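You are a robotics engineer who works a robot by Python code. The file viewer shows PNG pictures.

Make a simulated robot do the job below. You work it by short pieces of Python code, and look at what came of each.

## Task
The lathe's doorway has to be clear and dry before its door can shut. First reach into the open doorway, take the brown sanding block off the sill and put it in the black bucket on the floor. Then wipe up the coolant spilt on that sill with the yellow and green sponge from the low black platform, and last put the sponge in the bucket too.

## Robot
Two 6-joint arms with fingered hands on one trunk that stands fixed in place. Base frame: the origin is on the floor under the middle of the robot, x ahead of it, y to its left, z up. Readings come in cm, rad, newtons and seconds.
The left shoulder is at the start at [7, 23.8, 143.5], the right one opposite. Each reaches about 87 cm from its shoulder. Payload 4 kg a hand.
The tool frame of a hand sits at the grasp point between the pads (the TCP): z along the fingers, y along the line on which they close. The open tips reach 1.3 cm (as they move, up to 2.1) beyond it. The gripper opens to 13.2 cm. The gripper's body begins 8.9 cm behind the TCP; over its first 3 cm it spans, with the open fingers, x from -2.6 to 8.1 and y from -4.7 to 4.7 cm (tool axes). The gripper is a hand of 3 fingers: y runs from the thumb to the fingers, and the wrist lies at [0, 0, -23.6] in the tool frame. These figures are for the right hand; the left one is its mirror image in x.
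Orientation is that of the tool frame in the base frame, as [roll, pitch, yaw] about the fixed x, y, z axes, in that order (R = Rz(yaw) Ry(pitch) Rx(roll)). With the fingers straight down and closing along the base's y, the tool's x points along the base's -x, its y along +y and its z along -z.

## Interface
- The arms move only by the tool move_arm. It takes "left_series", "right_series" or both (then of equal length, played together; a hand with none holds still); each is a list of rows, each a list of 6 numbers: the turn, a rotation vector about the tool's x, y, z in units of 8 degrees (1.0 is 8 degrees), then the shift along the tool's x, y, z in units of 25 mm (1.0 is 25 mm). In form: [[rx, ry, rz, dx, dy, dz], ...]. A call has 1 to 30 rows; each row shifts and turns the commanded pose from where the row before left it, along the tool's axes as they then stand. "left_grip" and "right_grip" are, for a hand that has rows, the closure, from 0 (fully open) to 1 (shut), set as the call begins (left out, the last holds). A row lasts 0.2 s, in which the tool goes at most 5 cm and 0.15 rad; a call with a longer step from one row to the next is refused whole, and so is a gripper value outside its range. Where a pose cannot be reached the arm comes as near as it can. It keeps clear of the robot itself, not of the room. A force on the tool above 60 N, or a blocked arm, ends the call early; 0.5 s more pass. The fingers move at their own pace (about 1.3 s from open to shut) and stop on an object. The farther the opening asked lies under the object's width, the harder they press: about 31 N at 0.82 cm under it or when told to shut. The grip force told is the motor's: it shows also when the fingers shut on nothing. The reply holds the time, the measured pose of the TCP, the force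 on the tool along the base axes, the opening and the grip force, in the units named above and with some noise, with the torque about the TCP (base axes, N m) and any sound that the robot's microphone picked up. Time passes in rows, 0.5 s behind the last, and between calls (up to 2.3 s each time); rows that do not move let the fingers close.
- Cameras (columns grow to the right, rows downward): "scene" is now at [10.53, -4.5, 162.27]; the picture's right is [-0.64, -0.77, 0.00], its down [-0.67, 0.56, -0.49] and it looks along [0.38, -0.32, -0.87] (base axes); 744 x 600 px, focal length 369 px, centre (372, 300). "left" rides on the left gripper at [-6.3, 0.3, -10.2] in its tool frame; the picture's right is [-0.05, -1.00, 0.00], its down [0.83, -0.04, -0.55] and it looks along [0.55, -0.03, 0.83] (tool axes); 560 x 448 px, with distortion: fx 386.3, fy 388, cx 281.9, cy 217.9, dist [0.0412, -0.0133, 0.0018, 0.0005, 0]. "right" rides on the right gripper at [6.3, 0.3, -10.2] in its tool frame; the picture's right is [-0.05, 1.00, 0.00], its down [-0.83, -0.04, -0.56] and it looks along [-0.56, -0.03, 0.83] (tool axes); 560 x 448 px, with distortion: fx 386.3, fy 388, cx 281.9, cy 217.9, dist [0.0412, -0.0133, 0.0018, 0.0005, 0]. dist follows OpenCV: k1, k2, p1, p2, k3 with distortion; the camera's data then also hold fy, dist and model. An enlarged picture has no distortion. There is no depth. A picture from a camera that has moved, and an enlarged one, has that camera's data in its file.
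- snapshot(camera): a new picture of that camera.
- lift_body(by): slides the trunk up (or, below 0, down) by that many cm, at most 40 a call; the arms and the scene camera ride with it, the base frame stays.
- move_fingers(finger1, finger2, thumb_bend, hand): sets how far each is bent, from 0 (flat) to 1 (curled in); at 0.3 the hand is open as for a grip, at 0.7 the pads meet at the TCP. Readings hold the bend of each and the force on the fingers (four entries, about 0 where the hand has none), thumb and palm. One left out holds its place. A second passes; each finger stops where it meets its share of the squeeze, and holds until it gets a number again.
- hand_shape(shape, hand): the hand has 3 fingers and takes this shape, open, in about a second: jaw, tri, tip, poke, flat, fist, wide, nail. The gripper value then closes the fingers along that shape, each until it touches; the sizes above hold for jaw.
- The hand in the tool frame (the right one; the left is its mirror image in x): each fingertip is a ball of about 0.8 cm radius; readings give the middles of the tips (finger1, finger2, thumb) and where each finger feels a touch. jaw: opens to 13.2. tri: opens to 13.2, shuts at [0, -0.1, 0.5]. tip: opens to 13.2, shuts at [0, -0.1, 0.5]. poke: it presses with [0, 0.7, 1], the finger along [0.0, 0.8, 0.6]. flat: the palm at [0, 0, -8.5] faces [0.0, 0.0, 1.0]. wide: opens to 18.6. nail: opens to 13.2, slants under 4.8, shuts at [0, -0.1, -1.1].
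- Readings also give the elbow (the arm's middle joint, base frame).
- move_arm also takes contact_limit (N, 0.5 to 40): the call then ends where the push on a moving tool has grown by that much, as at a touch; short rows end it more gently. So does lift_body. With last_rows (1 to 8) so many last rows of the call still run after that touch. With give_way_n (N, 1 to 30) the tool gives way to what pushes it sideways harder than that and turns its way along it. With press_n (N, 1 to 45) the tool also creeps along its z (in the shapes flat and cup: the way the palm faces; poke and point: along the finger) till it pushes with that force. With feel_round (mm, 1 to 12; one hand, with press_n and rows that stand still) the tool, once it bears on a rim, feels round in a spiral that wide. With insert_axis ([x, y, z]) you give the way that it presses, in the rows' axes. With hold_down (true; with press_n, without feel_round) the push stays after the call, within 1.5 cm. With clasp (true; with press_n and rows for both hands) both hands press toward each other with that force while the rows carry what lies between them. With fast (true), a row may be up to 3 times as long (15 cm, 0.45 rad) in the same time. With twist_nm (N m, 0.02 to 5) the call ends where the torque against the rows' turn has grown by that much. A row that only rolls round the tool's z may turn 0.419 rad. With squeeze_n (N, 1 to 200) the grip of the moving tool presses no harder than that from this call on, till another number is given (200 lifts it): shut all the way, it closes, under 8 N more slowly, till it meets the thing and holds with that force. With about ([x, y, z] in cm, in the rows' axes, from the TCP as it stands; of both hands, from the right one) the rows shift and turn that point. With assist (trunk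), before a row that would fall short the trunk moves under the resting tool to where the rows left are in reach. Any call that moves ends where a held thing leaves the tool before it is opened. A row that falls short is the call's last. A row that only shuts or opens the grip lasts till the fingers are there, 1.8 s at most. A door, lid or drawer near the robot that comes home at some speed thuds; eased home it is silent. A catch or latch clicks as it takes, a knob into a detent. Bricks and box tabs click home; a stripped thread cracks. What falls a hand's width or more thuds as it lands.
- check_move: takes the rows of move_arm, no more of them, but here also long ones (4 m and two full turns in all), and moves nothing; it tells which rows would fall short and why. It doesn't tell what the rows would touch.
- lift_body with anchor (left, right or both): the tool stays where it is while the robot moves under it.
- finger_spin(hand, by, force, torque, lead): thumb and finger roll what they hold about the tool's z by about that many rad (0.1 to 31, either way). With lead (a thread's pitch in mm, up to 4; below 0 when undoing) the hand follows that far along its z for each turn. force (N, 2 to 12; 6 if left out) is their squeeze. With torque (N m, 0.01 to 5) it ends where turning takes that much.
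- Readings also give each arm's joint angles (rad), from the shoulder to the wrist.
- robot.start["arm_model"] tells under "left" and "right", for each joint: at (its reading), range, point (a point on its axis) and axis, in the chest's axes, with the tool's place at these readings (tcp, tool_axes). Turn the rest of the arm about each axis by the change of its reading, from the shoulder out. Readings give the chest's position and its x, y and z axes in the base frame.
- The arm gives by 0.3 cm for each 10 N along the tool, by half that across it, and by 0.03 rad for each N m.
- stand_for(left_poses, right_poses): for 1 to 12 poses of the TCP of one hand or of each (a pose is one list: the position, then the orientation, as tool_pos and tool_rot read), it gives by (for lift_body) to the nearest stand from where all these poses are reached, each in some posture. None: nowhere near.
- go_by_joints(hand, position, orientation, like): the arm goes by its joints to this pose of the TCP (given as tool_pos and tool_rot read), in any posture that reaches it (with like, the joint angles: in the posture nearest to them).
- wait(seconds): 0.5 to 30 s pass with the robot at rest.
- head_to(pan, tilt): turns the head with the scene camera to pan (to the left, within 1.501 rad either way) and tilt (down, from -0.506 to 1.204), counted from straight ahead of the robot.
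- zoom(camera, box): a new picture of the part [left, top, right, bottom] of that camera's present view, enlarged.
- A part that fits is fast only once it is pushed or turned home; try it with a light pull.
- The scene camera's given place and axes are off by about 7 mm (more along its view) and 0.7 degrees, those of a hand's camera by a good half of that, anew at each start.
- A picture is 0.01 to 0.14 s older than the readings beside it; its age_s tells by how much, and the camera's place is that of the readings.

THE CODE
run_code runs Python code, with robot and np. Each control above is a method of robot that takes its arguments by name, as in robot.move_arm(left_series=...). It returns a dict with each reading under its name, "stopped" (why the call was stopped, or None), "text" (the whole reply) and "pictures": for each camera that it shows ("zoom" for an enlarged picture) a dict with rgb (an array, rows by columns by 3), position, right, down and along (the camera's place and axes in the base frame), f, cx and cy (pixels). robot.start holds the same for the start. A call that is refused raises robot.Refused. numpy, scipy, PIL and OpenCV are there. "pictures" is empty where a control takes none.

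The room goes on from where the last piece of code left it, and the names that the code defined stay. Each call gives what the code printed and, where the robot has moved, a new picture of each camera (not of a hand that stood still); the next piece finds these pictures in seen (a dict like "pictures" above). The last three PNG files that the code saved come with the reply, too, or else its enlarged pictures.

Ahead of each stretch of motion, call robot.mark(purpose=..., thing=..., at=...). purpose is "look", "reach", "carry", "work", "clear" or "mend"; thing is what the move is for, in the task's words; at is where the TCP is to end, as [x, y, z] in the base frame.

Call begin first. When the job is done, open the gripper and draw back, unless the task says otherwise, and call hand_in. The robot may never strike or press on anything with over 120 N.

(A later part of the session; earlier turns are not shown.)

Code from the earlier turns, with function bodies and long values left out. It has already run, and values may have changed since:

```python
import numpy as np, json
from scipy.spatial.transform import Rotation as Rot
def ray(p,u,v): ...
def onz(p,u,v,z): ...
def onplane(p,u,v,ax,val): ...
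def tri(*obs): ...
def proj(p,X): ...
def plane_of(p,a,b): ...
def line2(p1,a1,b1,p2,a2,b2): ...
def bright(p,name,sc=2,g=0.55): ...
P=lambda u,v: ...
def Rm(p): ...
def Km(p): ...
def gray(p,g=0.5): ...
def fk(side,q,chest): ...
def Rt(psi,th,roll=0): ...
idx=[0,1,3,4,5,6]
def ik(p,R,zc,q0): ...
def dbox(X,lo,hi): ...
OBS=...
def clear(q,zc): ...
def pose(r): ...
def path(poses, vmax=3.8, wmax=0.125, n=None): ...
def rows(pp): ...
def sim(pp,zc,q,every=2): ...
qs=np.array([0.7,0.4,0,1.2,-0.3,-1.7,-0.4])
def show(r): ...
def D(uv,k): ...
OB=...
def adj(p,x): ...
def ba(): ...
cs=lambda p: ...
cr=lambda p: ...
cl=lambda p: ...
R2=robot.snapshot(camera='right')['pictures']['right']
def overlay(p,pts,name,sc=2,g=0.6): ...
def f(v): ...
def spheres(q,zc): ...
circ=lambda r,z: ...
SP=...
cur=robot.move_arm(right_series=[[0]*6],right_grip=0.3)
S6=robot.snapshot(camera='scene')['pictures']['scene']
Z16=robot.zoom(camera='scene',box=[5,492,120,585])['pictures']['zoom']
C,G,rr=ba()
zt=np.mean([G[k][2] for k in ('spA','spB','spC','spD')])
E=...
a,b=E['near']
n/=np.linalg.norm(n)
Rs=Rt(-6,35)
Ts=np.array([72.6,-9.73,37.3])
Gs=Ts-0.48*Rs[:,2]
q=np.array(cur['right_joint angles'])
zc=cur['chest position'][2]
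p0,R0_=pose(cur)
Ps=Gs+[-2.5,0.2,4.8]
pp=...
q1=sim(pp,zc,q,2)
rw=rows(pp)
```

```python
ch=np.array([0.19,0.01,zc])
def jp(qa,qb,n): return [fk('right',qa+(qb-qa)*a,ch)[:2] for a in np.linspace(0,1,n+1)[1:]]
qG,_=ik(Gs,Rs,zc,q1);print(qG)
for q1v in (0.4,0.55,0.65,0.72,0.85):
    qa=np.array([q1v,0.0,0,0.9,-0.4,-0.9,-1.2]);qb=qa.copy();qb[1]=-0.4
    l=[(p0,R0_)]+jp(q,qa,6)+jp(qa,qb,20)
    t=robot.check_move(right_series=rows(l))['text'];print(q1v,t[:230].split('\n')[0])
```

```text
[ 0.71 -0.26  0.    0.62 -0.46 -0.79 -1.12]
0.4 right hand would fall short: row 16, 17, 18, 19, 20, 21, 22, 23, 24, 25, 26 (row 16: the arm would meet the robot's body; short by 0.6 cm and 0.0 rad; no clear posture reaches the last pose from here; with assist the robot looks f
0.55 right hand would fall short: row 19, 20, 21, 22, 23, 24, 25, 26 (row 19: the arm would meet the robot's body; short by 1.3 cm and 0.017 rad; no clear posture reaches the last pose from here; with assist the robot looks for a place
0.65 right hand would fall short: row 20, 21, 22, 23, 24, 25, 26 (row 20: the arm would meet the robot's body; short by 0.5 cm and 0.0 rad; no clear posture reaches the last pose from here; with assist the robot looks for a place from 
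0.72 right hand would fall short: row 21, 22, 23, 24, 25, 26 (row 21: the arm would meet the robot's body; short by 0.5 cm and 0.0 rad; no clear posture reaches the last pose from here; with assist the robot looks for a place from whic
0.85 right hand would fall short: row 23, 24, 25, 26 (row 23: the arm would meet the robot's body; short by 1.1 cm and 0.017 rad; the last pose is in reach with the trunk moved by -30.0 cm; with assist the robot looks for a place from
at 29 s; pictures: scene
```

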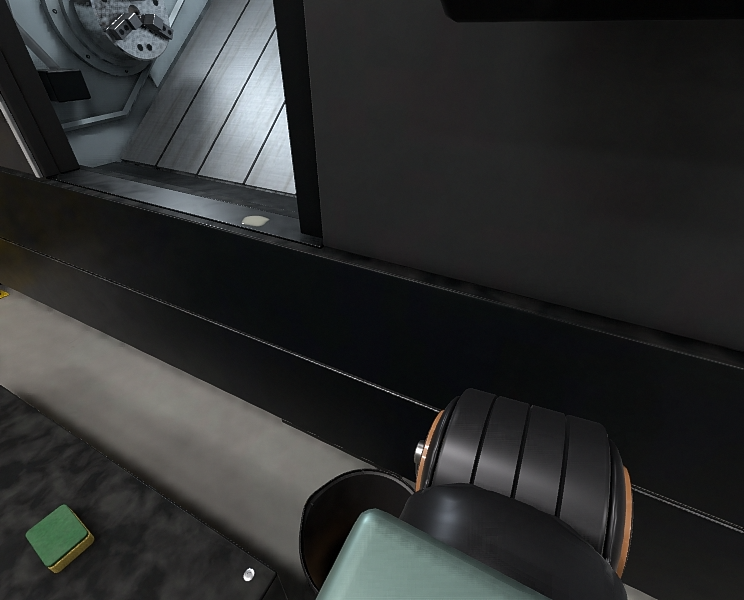

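```python
Ps=np.array([72.3,-10.7,42.0]);Rps=Rt(-3,35)
pp=path([(p0,R0_),(np.array([27.4,-39.7,20]),Rt(-38,14)),(np.array([30,-39.2,32]),Rt(-35,16)),(np.array([43,-35,41.5]),Rt(-22,26)),(np.array([61,-23.5,44.]),Rt(-7,34)),(np.array([69.7,-14.7,43.]),Rt(-3,35)),(Ps,Rps)]);q1=sim(pp[-8:],zc,qG,1)
rw=rows(pp);print(len(rw),robot.check_move(right_series=rw)['text'])
print(robot.check_move(right_series=rows(pp+path([pp[-1],(Gs,Rs)])[1:]))['text'])
```

```text
0 [ 57.  -26.6  43.8] 88 [ 0.11  0.02  1.78 -0.07 -1.32 -1.4 ] err 0.0 [(11.7, 'platform', 'cam'), (18.6, 'base', 'upper')]
1 [ 59.9 -24.4  44. ] 88 [ 0.18 -0.04  1.68 -0.11 -1.28 -1.44] err 0.0 [(11.6, 'platform', 'cam'), (18.9, 'base', 'upper')]
2 [ 62.7 -22.   44. ] 88 [ 0.26 -0.09  1.57 -0.15 -1.24 -1.46] err 0.0 [(11.5, 'platform', 'cam'), (19.7, 'base', 'upper')]
3 [ 65.4 -19.5  43.7] 88 [ 0.34 -0.14  1.44 -0.19 -1.18 -1.47] err 0.0 [(11.2, 'platform', 'cam'), (20.8, 'base', 'upper')]
4 [ 67.9 -16.9  43.3] 88 [ 0.43 -0.18  1.3  -0.23 -1.12 -1.45] err 0.0 [(10.8, 'platform', 'cam'), (22.2, 'base', 'upper')]
5 [ 70.2 -14.   42.9] 88 [ 0.52 -0.22  1.13 -0.29 -1.05 -1.4 ] err 0.0 [(10.3, 'platform', 'cam'), (24.0, 'base', 'upper')]
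6 [ 71.7 -11.8  42.3] 88 [ 0.59 -0.25  0.98 -0.33 -0.99 -1.34] err 0.0 [(9.7, 'platform', 'cam'), (25.6, 'base', 'upper')]
7 [ 72.3 -10.7  42. ] 88 [ 0.63 -0.26  0.9  -0.36 -0.95 -1.31] err 0.0 [(9.4, 'platform', 'cam'), (26.5, 'base', 'upper')]
24 every row is in reach
right fingertips at the last pose, as now bent (base frame): [[72.1, -5.3, 40.8], [74.1, -5.4, 42.1], [72.4, -16.2, 41.6]]
every row is in reach
right fingertips at the last pose, as now bent (base frame): [[72.4, -4.3, 36.5], [74.4, -4.5, 37.8], [72.1, -15.2, 37.3]]
at 29 s; pictures: scene
```

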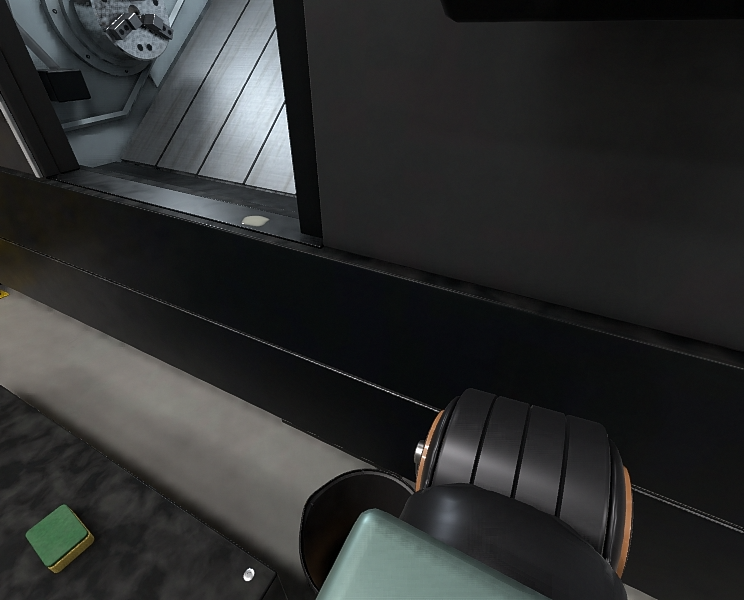

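```python
robot.mark(purpose='reach',thing='yellow and green sponge',at=Ps.tolist())
cur=robot.move_arm(right_series=rw);show(cur)
R4=robot.snapshot(camera='right')['pictures']['right']
Z17=robot.zoom(camera='scene',box=[0,470,160,600])['pictures']['zoom']
p_,R_=pose(cur);tips=[p_+R_@t for t in np.array(cur['right_fingertips'])]
pts=[G[k] for k in ['spA','spB','spC','spD']];pts=pts+[x-[0,0,3.05] for x in pts[2:]]+tips
overlay(cr(R4),pts,'r.png');overlay(cs(Z17),pts,'z.png',1.5);print(np.array(tips))
```

```text
t 33.8 stopped None
pos [72.55, -10.66, 41.97] rot [-3.137, 0.61, 3.08] F [0.1, -0.4, 0.3] T [-0.02, -0.06, 0.01]
width 9.12 grip 0.1 [0.0, 0.0, 0.0, 0.1, 0.0, 0.0] tips [[1.2, 5.44, 0.49], [-1.17, 5.42, 0.61], [-0.01, -5.47, 0.4]]
q [0.639, -0.26, 0.0, 0.895, -0.367, -0.955, -1.297] elbow [27.88, -15.49, 64.87] chest [0.26, 0.06, 88.07] left [43.22, 23.77, 42.66] [-0.3, 0.0, -0.3]
  > right joints allow a turn about the tool's z of: [4.189, -1.571]
[[ 72.2   -5.19  40.86]
 [ 74.2   -5.33  42.12]
 [ 72.44 -16.14  41.67]]
at 34 s; pictures: scene, right, r.png, z.png
```

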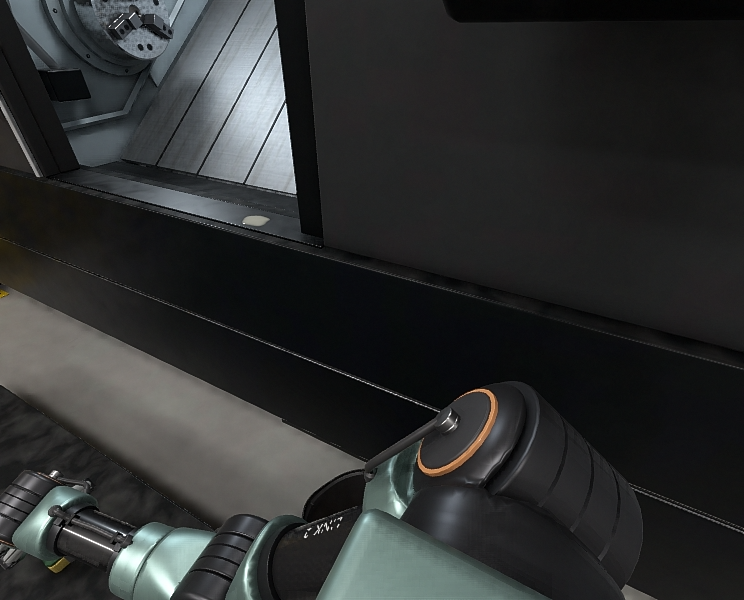

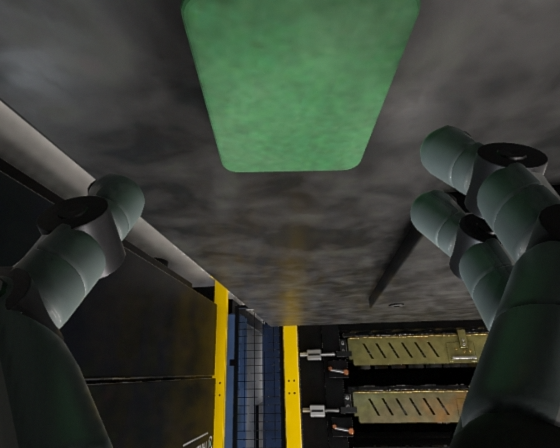

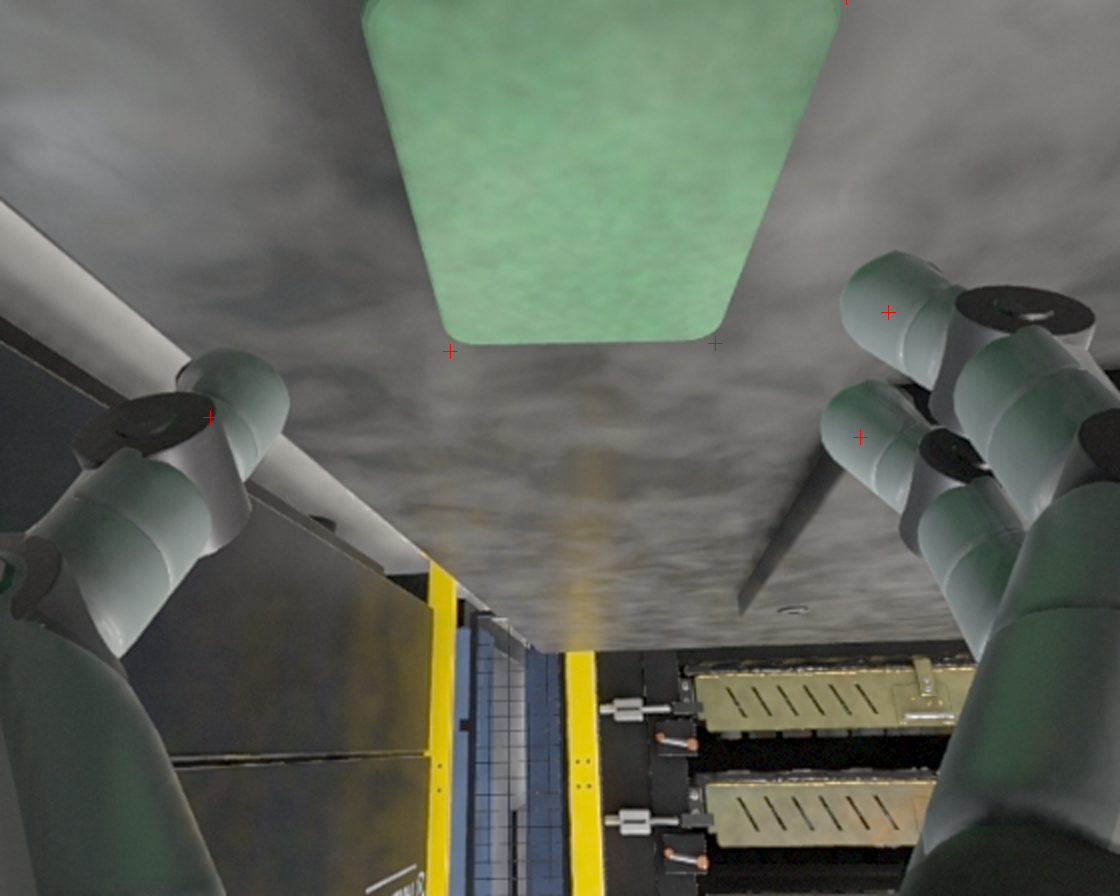

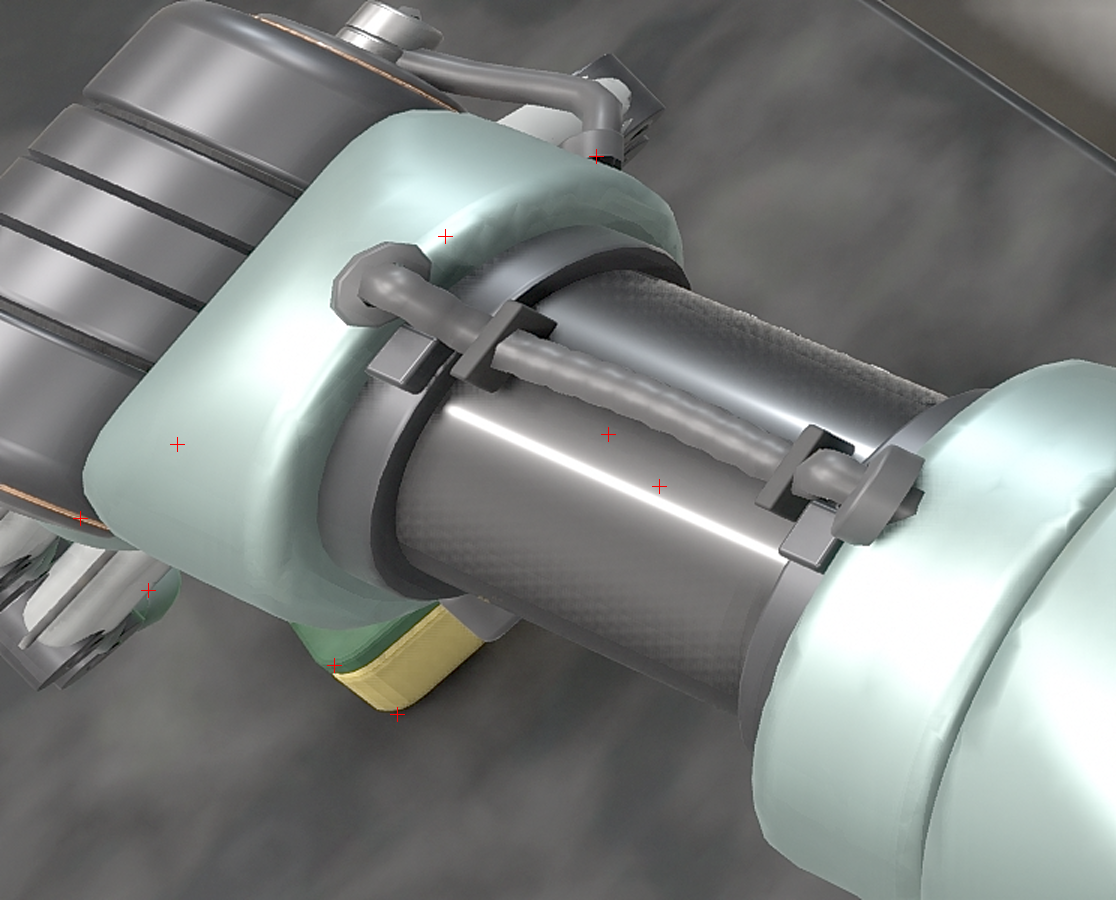

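```python
Gs=np.array([72.5,-9.7,37.68])
robot.mark(purpose='reach',thing='yellow and green sponge',at=Gs.tolist())
pp=path([pose(cur),(np.array([72.5,-9.95,40.0]),Rt(-5,35)),(Gs,Rs)],vmax=1.6)
print(robot.check_move(right_series=rows(pp))['text'])
cur=robot.move_arm(right_series=rows(pp),contact_limit=8);show(cur)
if not cur['stopped']:
    cur=robot.move_arm(right_series=[[0]*6],right_grip=1.0,squeeze_n=12);show(cur)
```

```text
every row is in reach
right fingertips at the last pose, as now bent (base frame): [[72.2, -4.3, 36.6], [74.2, -4.5, 37.9], [72.1, -15.2, 37.3]]
t 36.1 stopped None
pos [72.54, -9.72, 37.6] rot [-3.139, 0.612, 3.05] F [1.0, 0.3, -0.6] T [0.03, -0.04, 0.02]
width 9.12 grip 0.0 [0.1, 0.1, 0.0, 0.0, 0.0, 0.0] tips [[1.2, 5.44, 0.49], [-1.17, 5.42, 0.61], [-0.01, -5.47, 0.4]]
q [0.705, -0.262, 0.0, 0.639, -0.45, -0.791, -1.143] elbow [29.15, -15.57, 66.69] chest [0.27, 0.07, 88.07] left [43.23, 23.77, 42.66] [-0.4, -0.2, -0.5]
  > right joints allow a turn about the tool's z of: [4.014, -1.745]
t 38.2 stopped None
pos [72.54, -9.72, 37.6] rot [-3.141, 0.612, 3.05] F [-0.1, 0.3, 1.0] T [-0.02, 0.02, -0.01]
width 5.14 grip 0.0 [0.0, 0.0, 0.0, 0.0, 0.1, 0.0] tips [[1.09, 3.19, 0.67], [-1.19, 3.13, 0.6], [-0.06, -3.86, 0.51]]
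q [0.705, -0.262, 0.0, 0.641, -0.449, -0.791, -1.143] elbow [29.15, -15.57, 66.69] chest [0.27, 0.07, 88.07] left [43.23, 23.78, 42.66] [-0.6, -0.3, 0.0]
  > right joints allow a turn about the tool's z of: [4.014, -1.745]
at 38 s; pictures: scene, right
```

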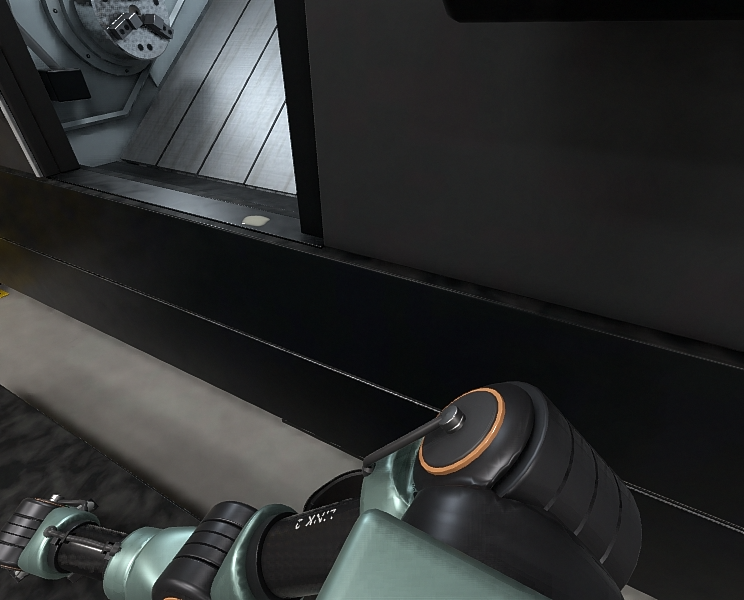

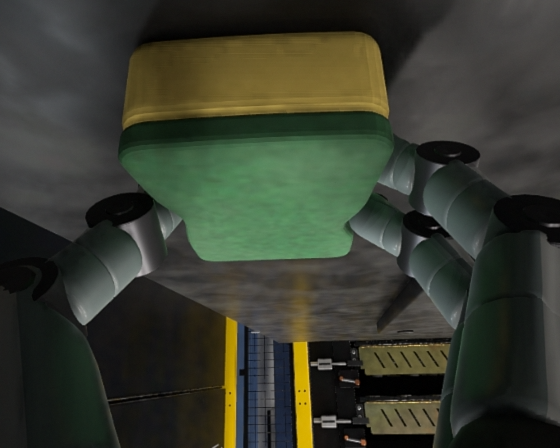

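```python
r=robot.snapshot(camera='right');print(r['text'])
R5=r['pictures']['right'];bright(R5,'r.png',2,0.7)
```

```text
taken
at 38 s; pictures: r.png
```

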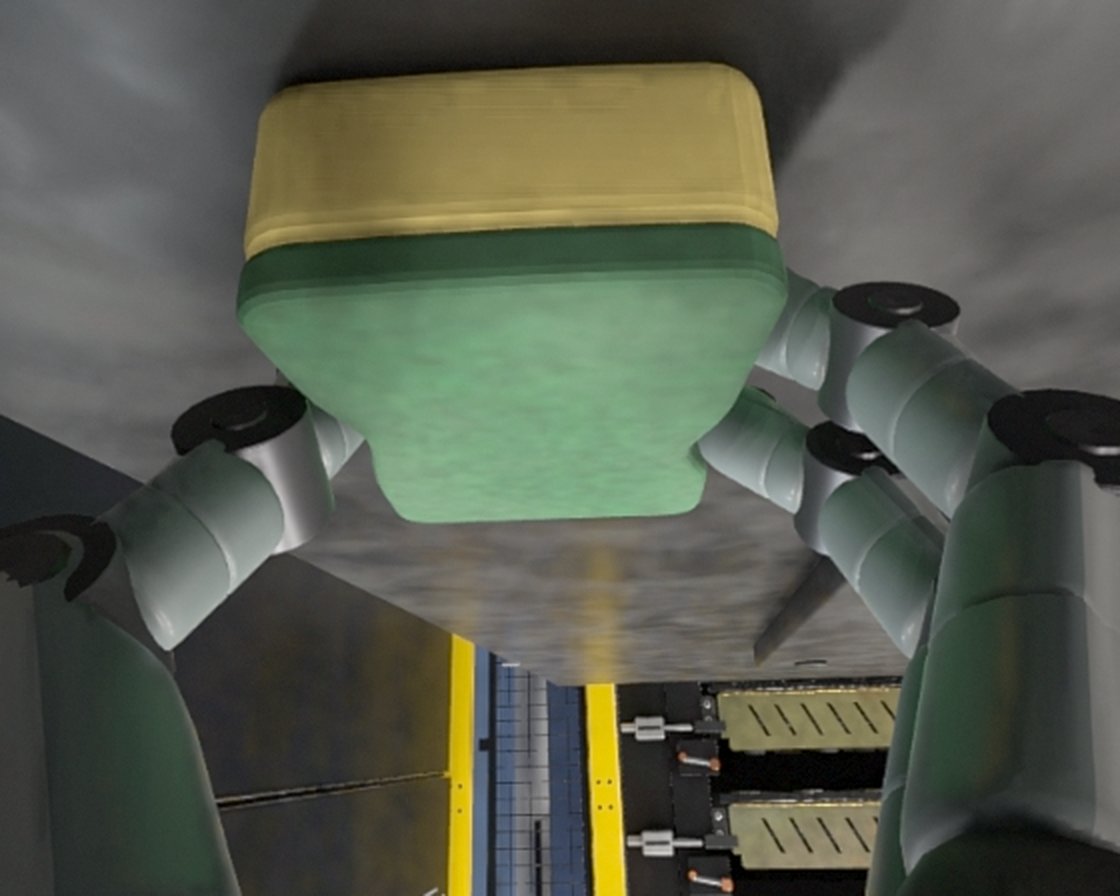

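```python
cur=robot.wait(seconds=0.5);show(cur)
R5=robot.snapshot(camera='right')['pictures']['right'];bright(R5,'r.png',2,0.7)
```

```text
t 38.7 stopped None
pos [72.51, -9.73, 37.56] rot [3.14, 0.609, 3.04] F [0.1, 0.1, -0.1] T [0.02, -0.01, 0.0]
width 5.06 grip 0.0 [0.0, 0.0, 0.1, 0.1, 0.0, 0.0] tips [[1.22, 2.81, 0.6], [-1.18, 2.61, 0.5], [0.04, -4.16, 0.36]]
q [0.707, -0.264, 0.0, 0.634, -0.457, -0.791, -1.127] elbow [29.34, -15.37, 66.6] chest [0.27, 0.07, 88.07] left [43.23, 23.78, 42.65] [0.8, -0.1, 0.4]
at 39 s; pictures: scene, r.png
```

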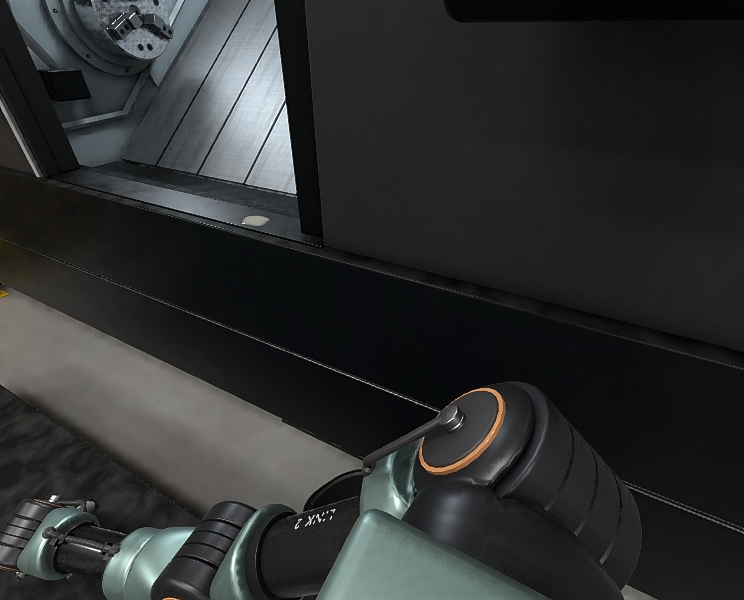

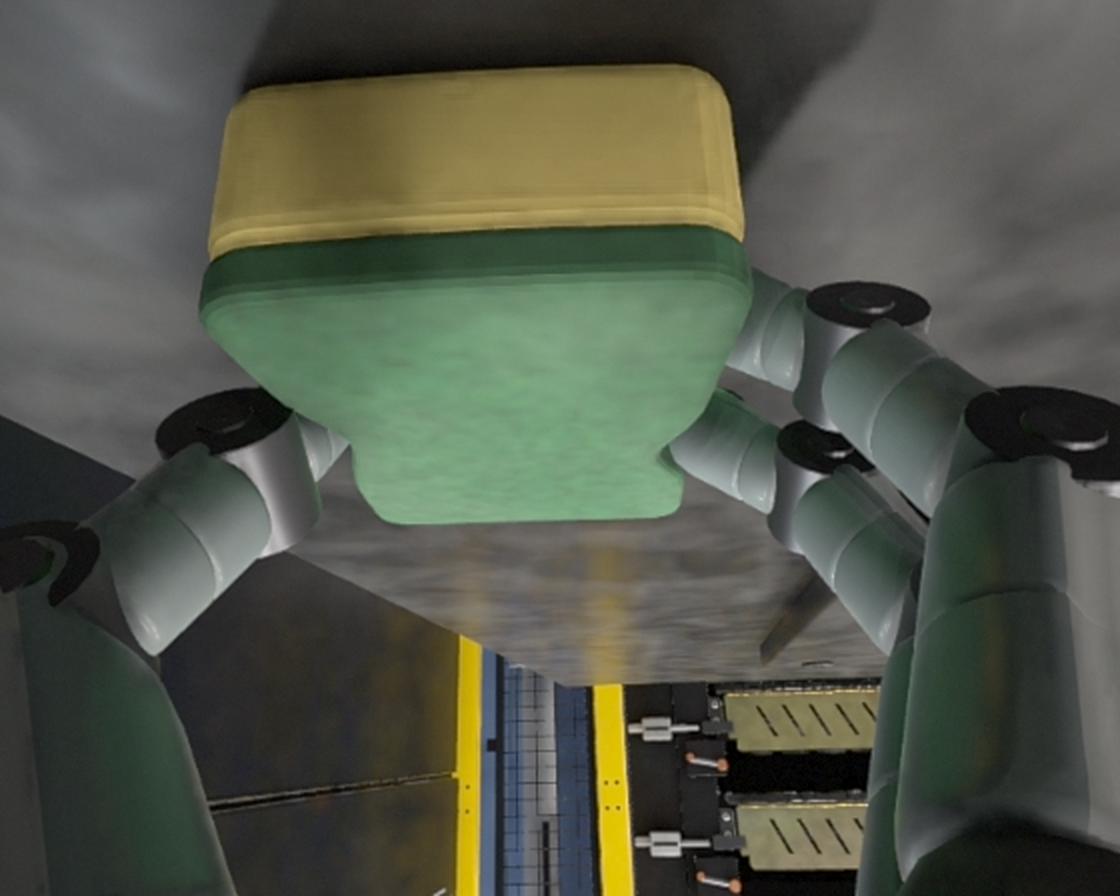

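```python
robot.mark(purpose='reach',thing='yellow and green sponge',at=Gs.tolist())
cur=robot.move_arm(right_series=[[0]*6],right_grip=0.66);show(cur);print(cur['right_bend'])
R5=robot.snapshot(camera='right')['pictures']['right'];bright(R5,'r.png',2,0.7)
```

```text
t 39.6 stopped None
pos [72.54, -9.75, 37.61] rot [-3.138, 0.611, 3.041] F [0.6, -0.3, 1.1] T [0.0, 0.01, 0.0]
width 3.92 grip 3.4 [0.1, 0.0, 0.1, 0.0, 0.0, 0.0] tips [[1.13, 2.12, 0.55], [-1.17, 1.91, 0.48], [-0.05, -3.45, 0.37]]
q [0.707, -0.264, 0.0, 0.635, -0.459, -0.791, -1.127] elbow [29.31, -15.44, 66.28] chest [0.26, 0.07, 88.07] left [43.23, 23.77, 42.66] [0.3, 0.3, 0.4]
  > right joints allow a turn about the tool's z of: [4.014, -1.745]
[0.62, 0.64, 0.54]
at 40 s; pictures: scene, right, r.png
```

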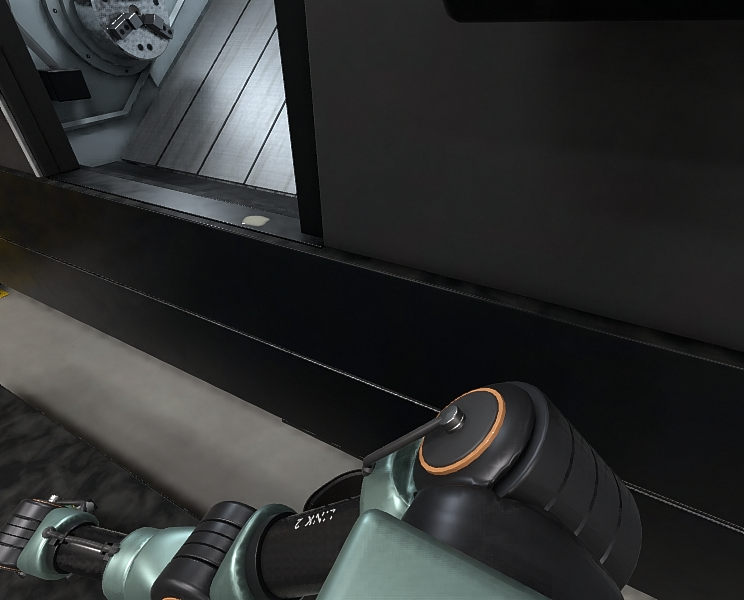

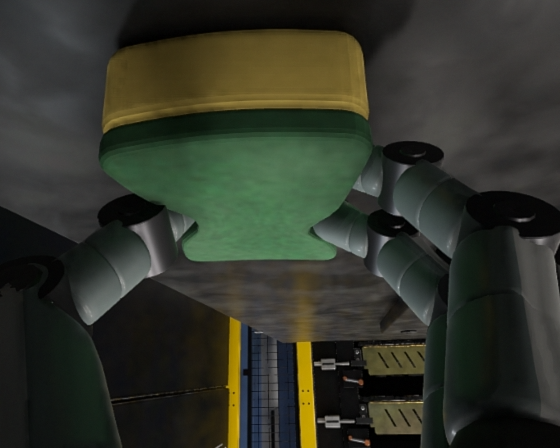

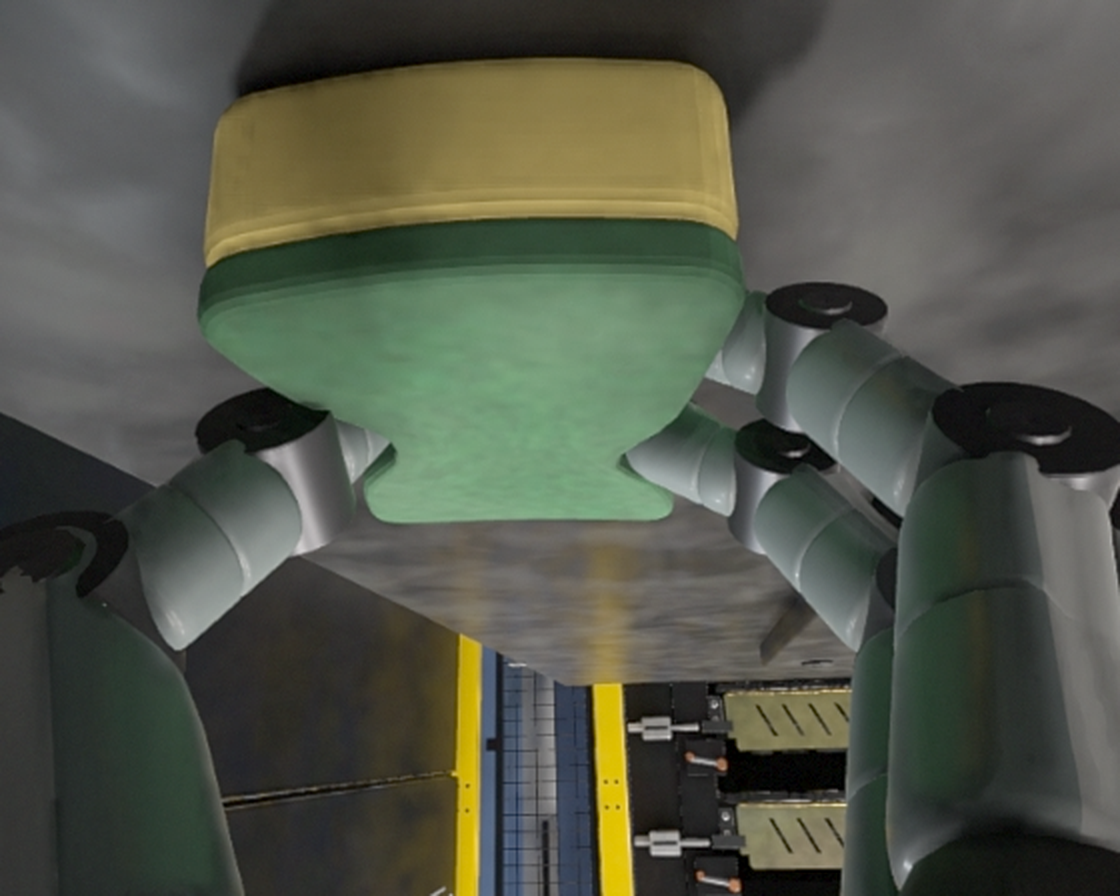

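```python
p_,R_=pose(cur)
cS=np.array([72.75,-9.75,0])+Rt(-6,35)[:,1]*-0.7
HELD=[R_.T@(cS+Rot.from_euler('z',-6,degrees=True).apply([a,b,0])+[0,0,z]-p_) for a in (-4.65,4.65) for b in (-3.25,3.25) for z in (35.3,38.37)]
SC=R_.T@(cS+[0,0,35.3]-p_);print('sponge sole in tool',SC)
OBS['front']=([-100,-73.5,0],[250,-58.9,77.5])
_H=HELD;HELD=[]
for psi in (-50,-62,-75):
  for x in (61,72):
    for z_ in (95,100,104):
        Rw=Rt(psi,35);p=np.array([x,-64.8,77.5])-Rw@SC
        qq,e=ik(p,Rw,z_,qs);print(psi,x,z_,qq[idx],'err %.1f'%e,clear(qq,z_))
HELD=_H
```

```text
sponge sole in tool [ 1.16 -0.67  2.01]
-50 61 95 [ 0.88  0.75  1.27  0.23 -1.69 -1.08] err 0.0 [(1.0, 'post', 'hand'), (2.9, 'cover', 'wristm')]
-50 61 100 [ 0.76  0.75  1.28  0.26 -1.59 -1.03] err 0.0 [(1.0, 'post', 'hand'), (2.9, 'cover', 'wristm')]
-50 61 104 [ 0.69  0.74  1.26  0.27 -1.51 -1.  ] err 0.0 [(1.0, 'post', 'hand'), (3.0, 'cover', 'wristm')]
-50 72 95 [ 1.53  0.49  0.2  -0.22 -1.16 -1.16] err 0.2 [(5.8, 'front', 'cam'), (7.1, 'post', 'wristm')]
-50 72 100 [ 1.44  0.49  0.2  -0.19 -1.09 -1.13] err 0.2 [(5.8, 'front', 'cam'), (7.1, 'post', 'wristm')]
-50 72 104 [ 1.37  0.49  0.2  -0.16 -1.02 -1.11] err 0.3 [(5.8, 'front', 'cam'), (7.1, 'post', 'wristm')]
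-62 61 95 [ 0.96  0.66  1.19  0.02 -1.73 -0.95] err 0.0 [(2.2, 'post', 'hand'), (5.6, 'cover', 'wristm')]
-62 61 100 [ 0.84  0.66  1.2   0.06 -1.65 -0.89] err 0.0 [(2.2, 'post', 'hand'), (5.6, 'cover', 'wristm')]
-62 61 104 [ 0.77  0.66  1.18  0.07 -1.57 -0.85] err 0.0 [(2.2, 'post', 'hand'), (5.7, 'cover', 'wristm')]
-62 72 95 [ 1.52  0.45  0.2  -0.34 -1.19 -0.91] err 1.3 [(6.3, 'front', 'cam'), (9.4, 'post', 'wristm')]
-62 72 100 [ 1.44  0.46  0.2  -0.32 -1.12 -0.87] err 1.2 [(6.3, 'front', 'cam'), (9.4, 'post', 'wristm')]
-62 72 104 [ 1.37  0.45  0.2  -0.3  -1.06 -0.84] err 1.4 [(6.4, 'front', 'cam'), (7.8, 'panelLo', 'upper')]
-75 61 95 [ 1.06  0.58  1.04 -0.18 -1.75 -0.79] err 0.0 [(3.5, 'post', 'hand'), (6.9, 'front', 'cam')]
-75 61 100 [ 0.95  0.58  1.05 -0.14 -1.68 -0.73] err 0.0 [(3.5, 'post', 'hand'), (6.9, 'front', 'cam')]
-75 61 104 [ 0.88  0.57  1.04 -0.12 -1.61 -0.68] err 0.0 [(3.5, 'post', 'hand'), (6.9, 'front', 'cam')]
-75 72 95 [ 1.52  0.43  0.2  -0.45 -1.23 -0.66] err 2.8 [(6.7, 'front', 'hand'), (10.9, 'post', 'hand')]
-75 72 100 [ 1.43  0.43  0.2  -0.42 -1.17 -0.63] err 2.7 [(6.8, 'front', 'hand'), (10.9, 'panelLo', 'upper')]
-75 72 104 [ 1.37  0.43  0.2  -0.41 -1.11 -0.59] err 2.9 [(7.0, 'front', 'hand'), (8.0, 'panelLo', 'upper')]
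at 40 s; pictures: none, as the robot has not moved
```

```python
q=np.array(cur['right_joint angles']);zc=cur['chest position'][2];p0,R0_=pose(cur)
def sole(x,y,z,psi,th=35):
    Rw=Rt(psi,th);return (np.array([x,y,z])-Rw@SC,Rw)
A0=sole(68.5,-64.6,80.3,-55)
pp=path([(p0,R0_),(np.array([72.4,-10.9,42.]),Rt(-4,35)),(np.array([71,-19,50.]),Rt(-10,37)),(np.array([66,-38,70.]),Rt(-35,44)),(np.array([65.5,-52,83.]),Rt(-50,43)),(np.array([67.6,-60,84.2]),Rt(-54,38)),A0])
q1=sim(pp,zc,q,1);rw=rows(pp);print(len(rw),robot.check_move(right_series=rw)['text'])
for a in [(68.5,-64.6,77.5,-55),(70.5,-64.6,77.5,-50),(62.5,-64.6,77.5,-65),(62.5,-66,77.5,-65),(69.5,-66,77.5,-50)]:
    qq,e=ik(*sole(*a),zc,q1);print(a,qq[idx],round(e,1),clear(qq,zc))
```

```text
0 [72.5 -9.8 37.6] 88 [ 0.73 -0.26  0.59 -0.47 -0.78 -1.11] err 0.0 [(-0.1, 'platform', 'held'), (27.4, 'base', 'fore')]
1 [72.5 -9.9 38.9] 88 [ 0.69 -0.26  0.7  -0.43 -0.83 -1.18] err 0.0 [(1.1, 'platform', 'held'), (27.2, 'base', 'fore')]
2 [ 72.4 -10.7  41.5] 88 [ 0.64 -0.26  0.86 -0.38 -0.94 -1.27] err 0.0 [(3.7, 'platform', 'held'), (26.7, 'base', 'upper')]
3 [ 72.1 -12.6  44.5] 88 [ 0.6  -0.24  1.03 -0.34 -1.05 -1.33] err 0.0 [(6.7, 'platform', 'held'), (25.7, 'base', 'upper')]
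4 [ 71.7 -15.3  46.8] 88 [ 0.57 -0.22  1.17 -0.32 -1.13 -1.35] err 0.0 [(9.1, 'platform', 'held'), (24.9, 'base', 'upper')]
5 [ 71.2 -18.1  49.1] 88 [ 0.55 -0.18  1.28 -0.3  -1.2  -1.35] err 0.0 [(11.3, 'platform', 'held'), (24.3, 'base', 'upper')]
6 [ 70.6 -20.6  51.6] 88 [ 0.54 -0.15  1.38 -0.28 -1.28 -1.34] err 0.0 [(13.7, 'platform', 'held'), (23.9, 'base', 'upper')]
7 [ 70.  -23.   54.2] 88 [ 0.53 -0.12  1.47 -0.28 -1.35 -1.33] err 0.0 [(16.2, 'platform', 'held'), (23.7, 'base', 'upper')]
8 [ 69.2 -25.4  56.8] 88 [ 0.53 -0.08  1.55 -0.28 -1.42 -1.3 ] err 0.0 [(18.7, 'platform', 'held'), (23.6, 'base', 'upper')]
9 [ 68.4 -27.8  59.3] 88 [ 0.54 -0.05  1.62 -0.28 -1.48 -1.27] err 0.0 [(21.2, 'platform', 'held'), (23.8, 'base', 'upper')]
10 [ 67.6 -30.2  61.9] 88 [ 0.55 -0.    1.68 -0.29 -1.55 -1.24] err 0.0 [(22.9, 'platform', 'upper'), (23.0, 'front', 'held')]
11 [ 66.9 -32.6  64.5] 88 [ 0.58  0.04  1.72 -0.28 -1.61 -1.21] err 0.0 [(20.4, 'front', 'held'), (23.3, 'platform', 'upper')]
12 [ 66.4 -35.1  67.1] 88 [ 0.62  0.1   1.74 -0.27 -1.67 -1.18] err 0.0 [(17.7, 'front', 'held'), (24.1, 'platform', 'upper')]
13 [ 66.  -37.6  69.7] 88 [ 0.67  0.15  1.73 -0.26 -1.73 -1.15] err 0.0 [(15.1, 'front', 'held'), (25.2, 'post', 'held')]
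14 [ 65.9 -40.1  72.3] 88 [ 0.74  0.21  1.71 -0.24 -1.78 -1.13] err 0.0 [(12.5, 'front', 'held'), (22.3, 'post', 'held')]
15 [ 65.7 -42.4  75. ] 88 [ 0.81  0.25  1.67 -0.23 -1.83 -1.13] err 0.0 [(10.1, 'front', 'held'), (20.0, 'post', 'held')]
16 [ 65.6 -44.8  77.8] 88 [ 0.89  0.29  1.62 -0.23 -1.86 -1.13] err 0.0 [(7.7, 'front', 'held'), (17.9, 'post', 'held')]
17 [ 65.6 -47.4  80.3] 88 [ 0.97  0.33  1.55 -0.23 -1.88 -1.13] err 0.0 [(5.3, 'front', 'held'), (15.8, 'post', 'held')]
18 [ 65.5 -50.3  82.4] 88 [ 1.04  0.38  1.47 -0.21 -1.88 -1.12] err 0.0 [(3.9, 'front', 'held'), (13.7, 'post', 'held')]
19 [ 65.7 -53.7  83.4] 88 [ 1.11  0.44  1.36 -0.18 -1.85 -1.12] err 0.0 [(4.2, 'front', 'held'), (12.1, 'post', 'held')]
20 [ 66.7 -57.2  84. ] 88 [ 1.21  0.47  1.16 -0.18 -1.79 -1.13] err 0.0 [(4.6, 'front', 'held'), (10.3, 'post', 'hand')]
21 [ 67.8 -60.6  84.2] 88 [ 1.35  0.48  0.9  -0.2  -1.69 -1.15] err 0.0 [(4.1, 'front', 'held'), (8.4, 'post', 'hand')]
22 [ 68.6 -63.   83.2] 88 [ 1.46  0.5   0.67 -0.22 -1.57 -1.16] err 0.0 [(3.3, 'front', 'held'), (7.1, 'post', 'wristm')]
23 [ 68.9 -64.   82.6] 88 [ 1.53  0.5   0.52 -0.24 -1.5  -1.16] err 0.0 [(2.8, 'front', 'held'), (6.3, 'post', 'wristm')]
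23 every row is in reach
right fingertips at the last pose, as now bent (base frame): [[70.3, -62.3, 81.4], [71.2, -64.1, 82.8], [66.3, -66.3, 82.1]]
(68.5, -64.6, 77.5, -55) [ 1.43  0.51  0.61 -0.2  -1.5  -1.14] 0.0 [(-0.0, 'front', 'held'), (6.3, 'post', 'wristm')]
(70.5, -64.6, 77.5, -50) [ 1.57  0.5   0.36 -0.22 -1.35 -1.21] 0.0 [(-0.0, 'front', 'held'), (6.3, 'post', 'wristm')]
(62.5, -64.6, 77.5, -65) [ 1.21  0.58  1.01 -0.16 -1.76 -1.  ] 0.0 [(-0.0, 'front', 'held'), (3.7, 'post', 'hand')]
(62.5, -66, 77.5, -65) [ 1.24  0.59  0.95 -0.16 -1.73 -1.02] 0.0 [(-0.0, 'front', 'held'), (2.8, 'post', 'hand')]
(69.5, -66, 77.5, -50) [ 1.53  0.53  0.42 -0.18 -1.38 -1.24] 0.0 [(-0.0, 'front', 'held'), (4.6, 'post', 'wristm')]
at 40 s; pictures: scene
```

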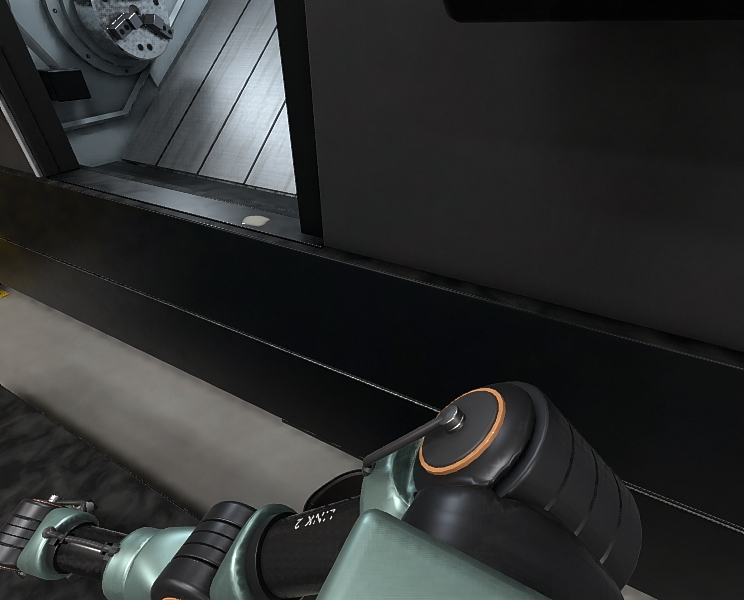

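```python
robot.mark(purpose='carry',thing='yellow and green sponge',at=A0[0].round(1).tolist())
pp=path([(p0,R0_),(np.array([72.4,-10.8,41.8]),Rt(-4,35)),(np.array([71.8,-14,45.5]),Rt(-6,36))],vmax=3)
cur=robot.move_arm(right_series=rows(pp));show(cur);print(cur['right_bend'])
R6=robot.snapshot(camera='right')['pictures']['right'];bright(R6,'r.png',2,0.7)
Z18=robot.zoom(camera='scene',box=[0,440,200,600])['pictures']['zoom'];bright(Z18,'z.png',1.5)
```

```text
t 41.3 stopped None
pos [71.77, -13.94, 45.49] rot [3.135, 0.629, 3.038] F [-0.3, 0.6, 0.4] T [0.01, 0.01, 0.0]
width 4.38 grip 0.8 [0.0, 0.0, 0.0, 0.0, 0.0, 0.0] tips [[1.22, 2.37, 0.6], [-1.14, 2.15, 0.63], [0.0, -4.05, 0.5]]
q [0.565, -0.23, 0.0, 1.133, -0.323, -1.086, -1.349] elbow [26.49, -16.4, 63.37] chest [0.27, 0.05, 88.07] left [43.23, 23.77, 42.66] [0.0, 0.3, 0.0]
  > right joints allow a turn about the tool's z of: [4.363, -1.571]
[0.6, 0.61, 0.52]
at 41 s; pictures: scene, right, r.png, z.png
```

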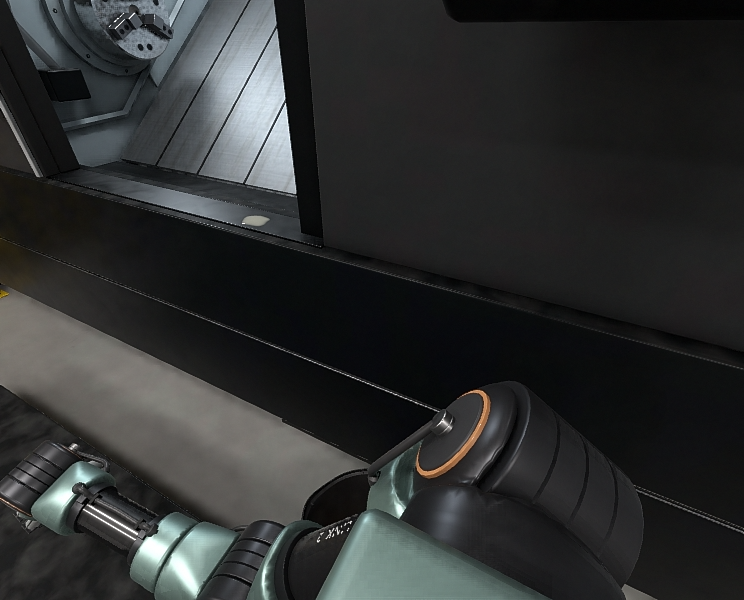

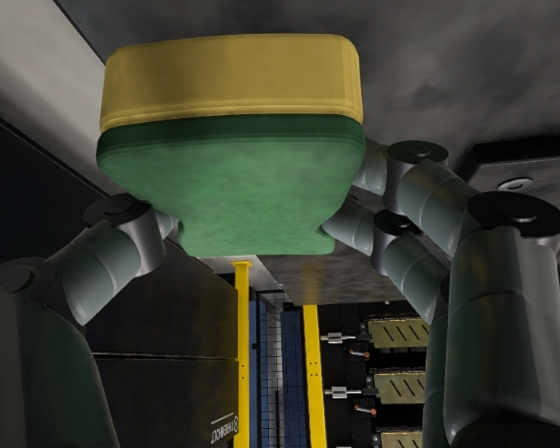

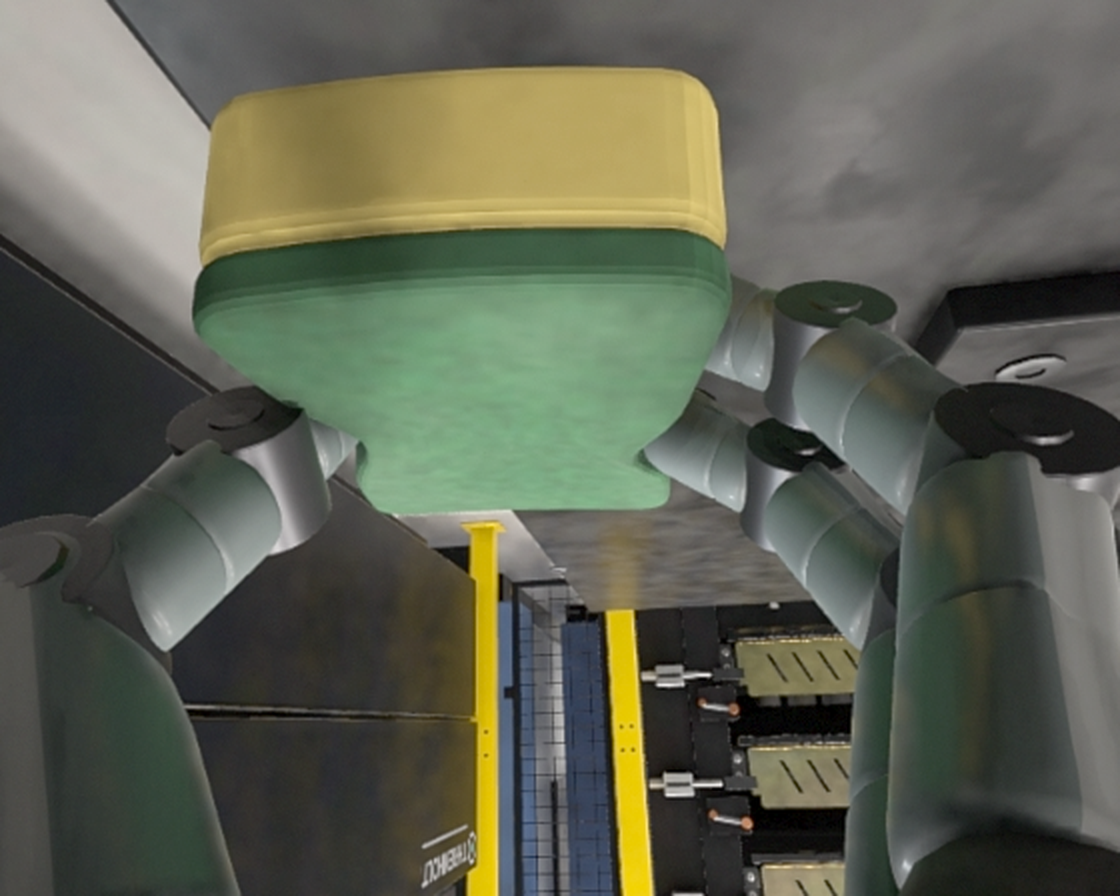

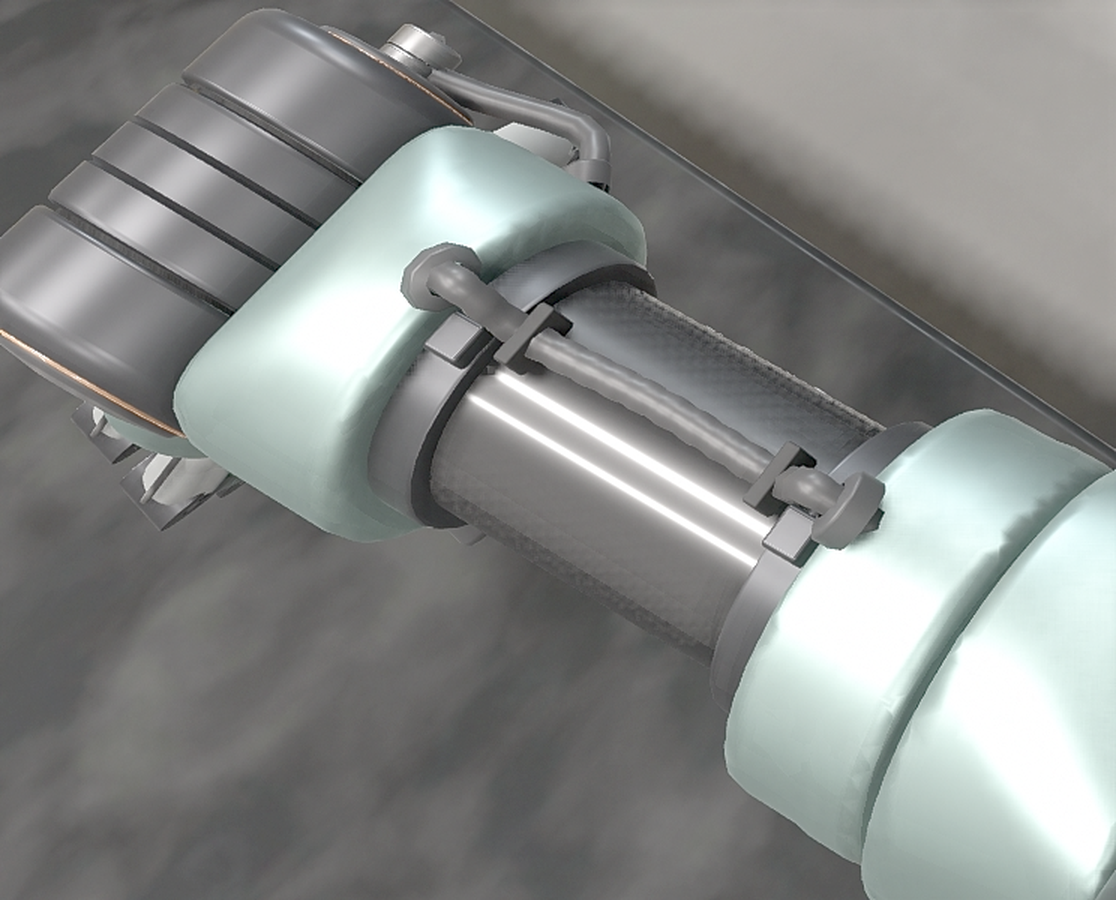

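```python
SC[1]=-0.85
A0=sole(68.3,-64.7,80.3,-55)
p0,R0_=pose(cur)
pp=path([(p0,R0_),(np.array([70.5,-21,52.]),Rt(-13,38)),(np.array([66,-38,70.]),Rt(-35,44)),(np.array([65.5,-52,83.]),Rt(-50,43)),(np.array([67.5,-60,84.2]),Rt(-54,38)),A0])
rw=rows(pp);t=robot.check_move(right_series=rw)['text'];print(t)
assert t.startswith('every row')
robot.mark(purpose='carry',thing='yellow and green sponge',at=A0[0].round(1).tolist())
cur=robot.move_arm(right_series=rw);show(cur);print(cur['right_bend'])
R7=robot.snapshot(camera='right')['pictures']['right']
overlay(cr(R7),list(SP),'r.png')
Z19=robot.zoom(camera='scene',box=[180,150,340,280])['pictures']['zoom'];overlay(cs(Z19),list(SP),'z.png',1.5)
```

```text
every row is in reach
right fingertips at the last pose, as now bent (base frame): [[70.3, -62.1, 81.6], [71.3, -63.8, 83.0], [65.6, -66.5, 82.3]]
t 46.5 stopped None
pos [68.79, -64.08, 82.79] rot [3.14, 0.615, 2.181] F [0.4, 0.1, 0.1] T [0.0, 0.0, -0.04]
width 4.4 grip 0.7 [0.0, 0.0, 0.1, 0.0, 0.0, 0.0] tips [[1.22, 2.37, 0.6], [-1.14, 2.15, 0.63], [0.0, -4.05, 0.5]]
q [1.51, 0.503, 0.0, 0.571, -0.232, -1.527, -1.161] elbow [35.29, -39.27, 89.43] chest [0.16, -0.07, 88.06] left [43.23, 23.72, 42.68] [0.1, -0.1, 0.5]
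  > right joints allow a turn about the tool's z of: [4.014, -1.745]
[0.6, 0.61, 0.52]
at 46 s; pictures: scene, right, r.png, z.png
```

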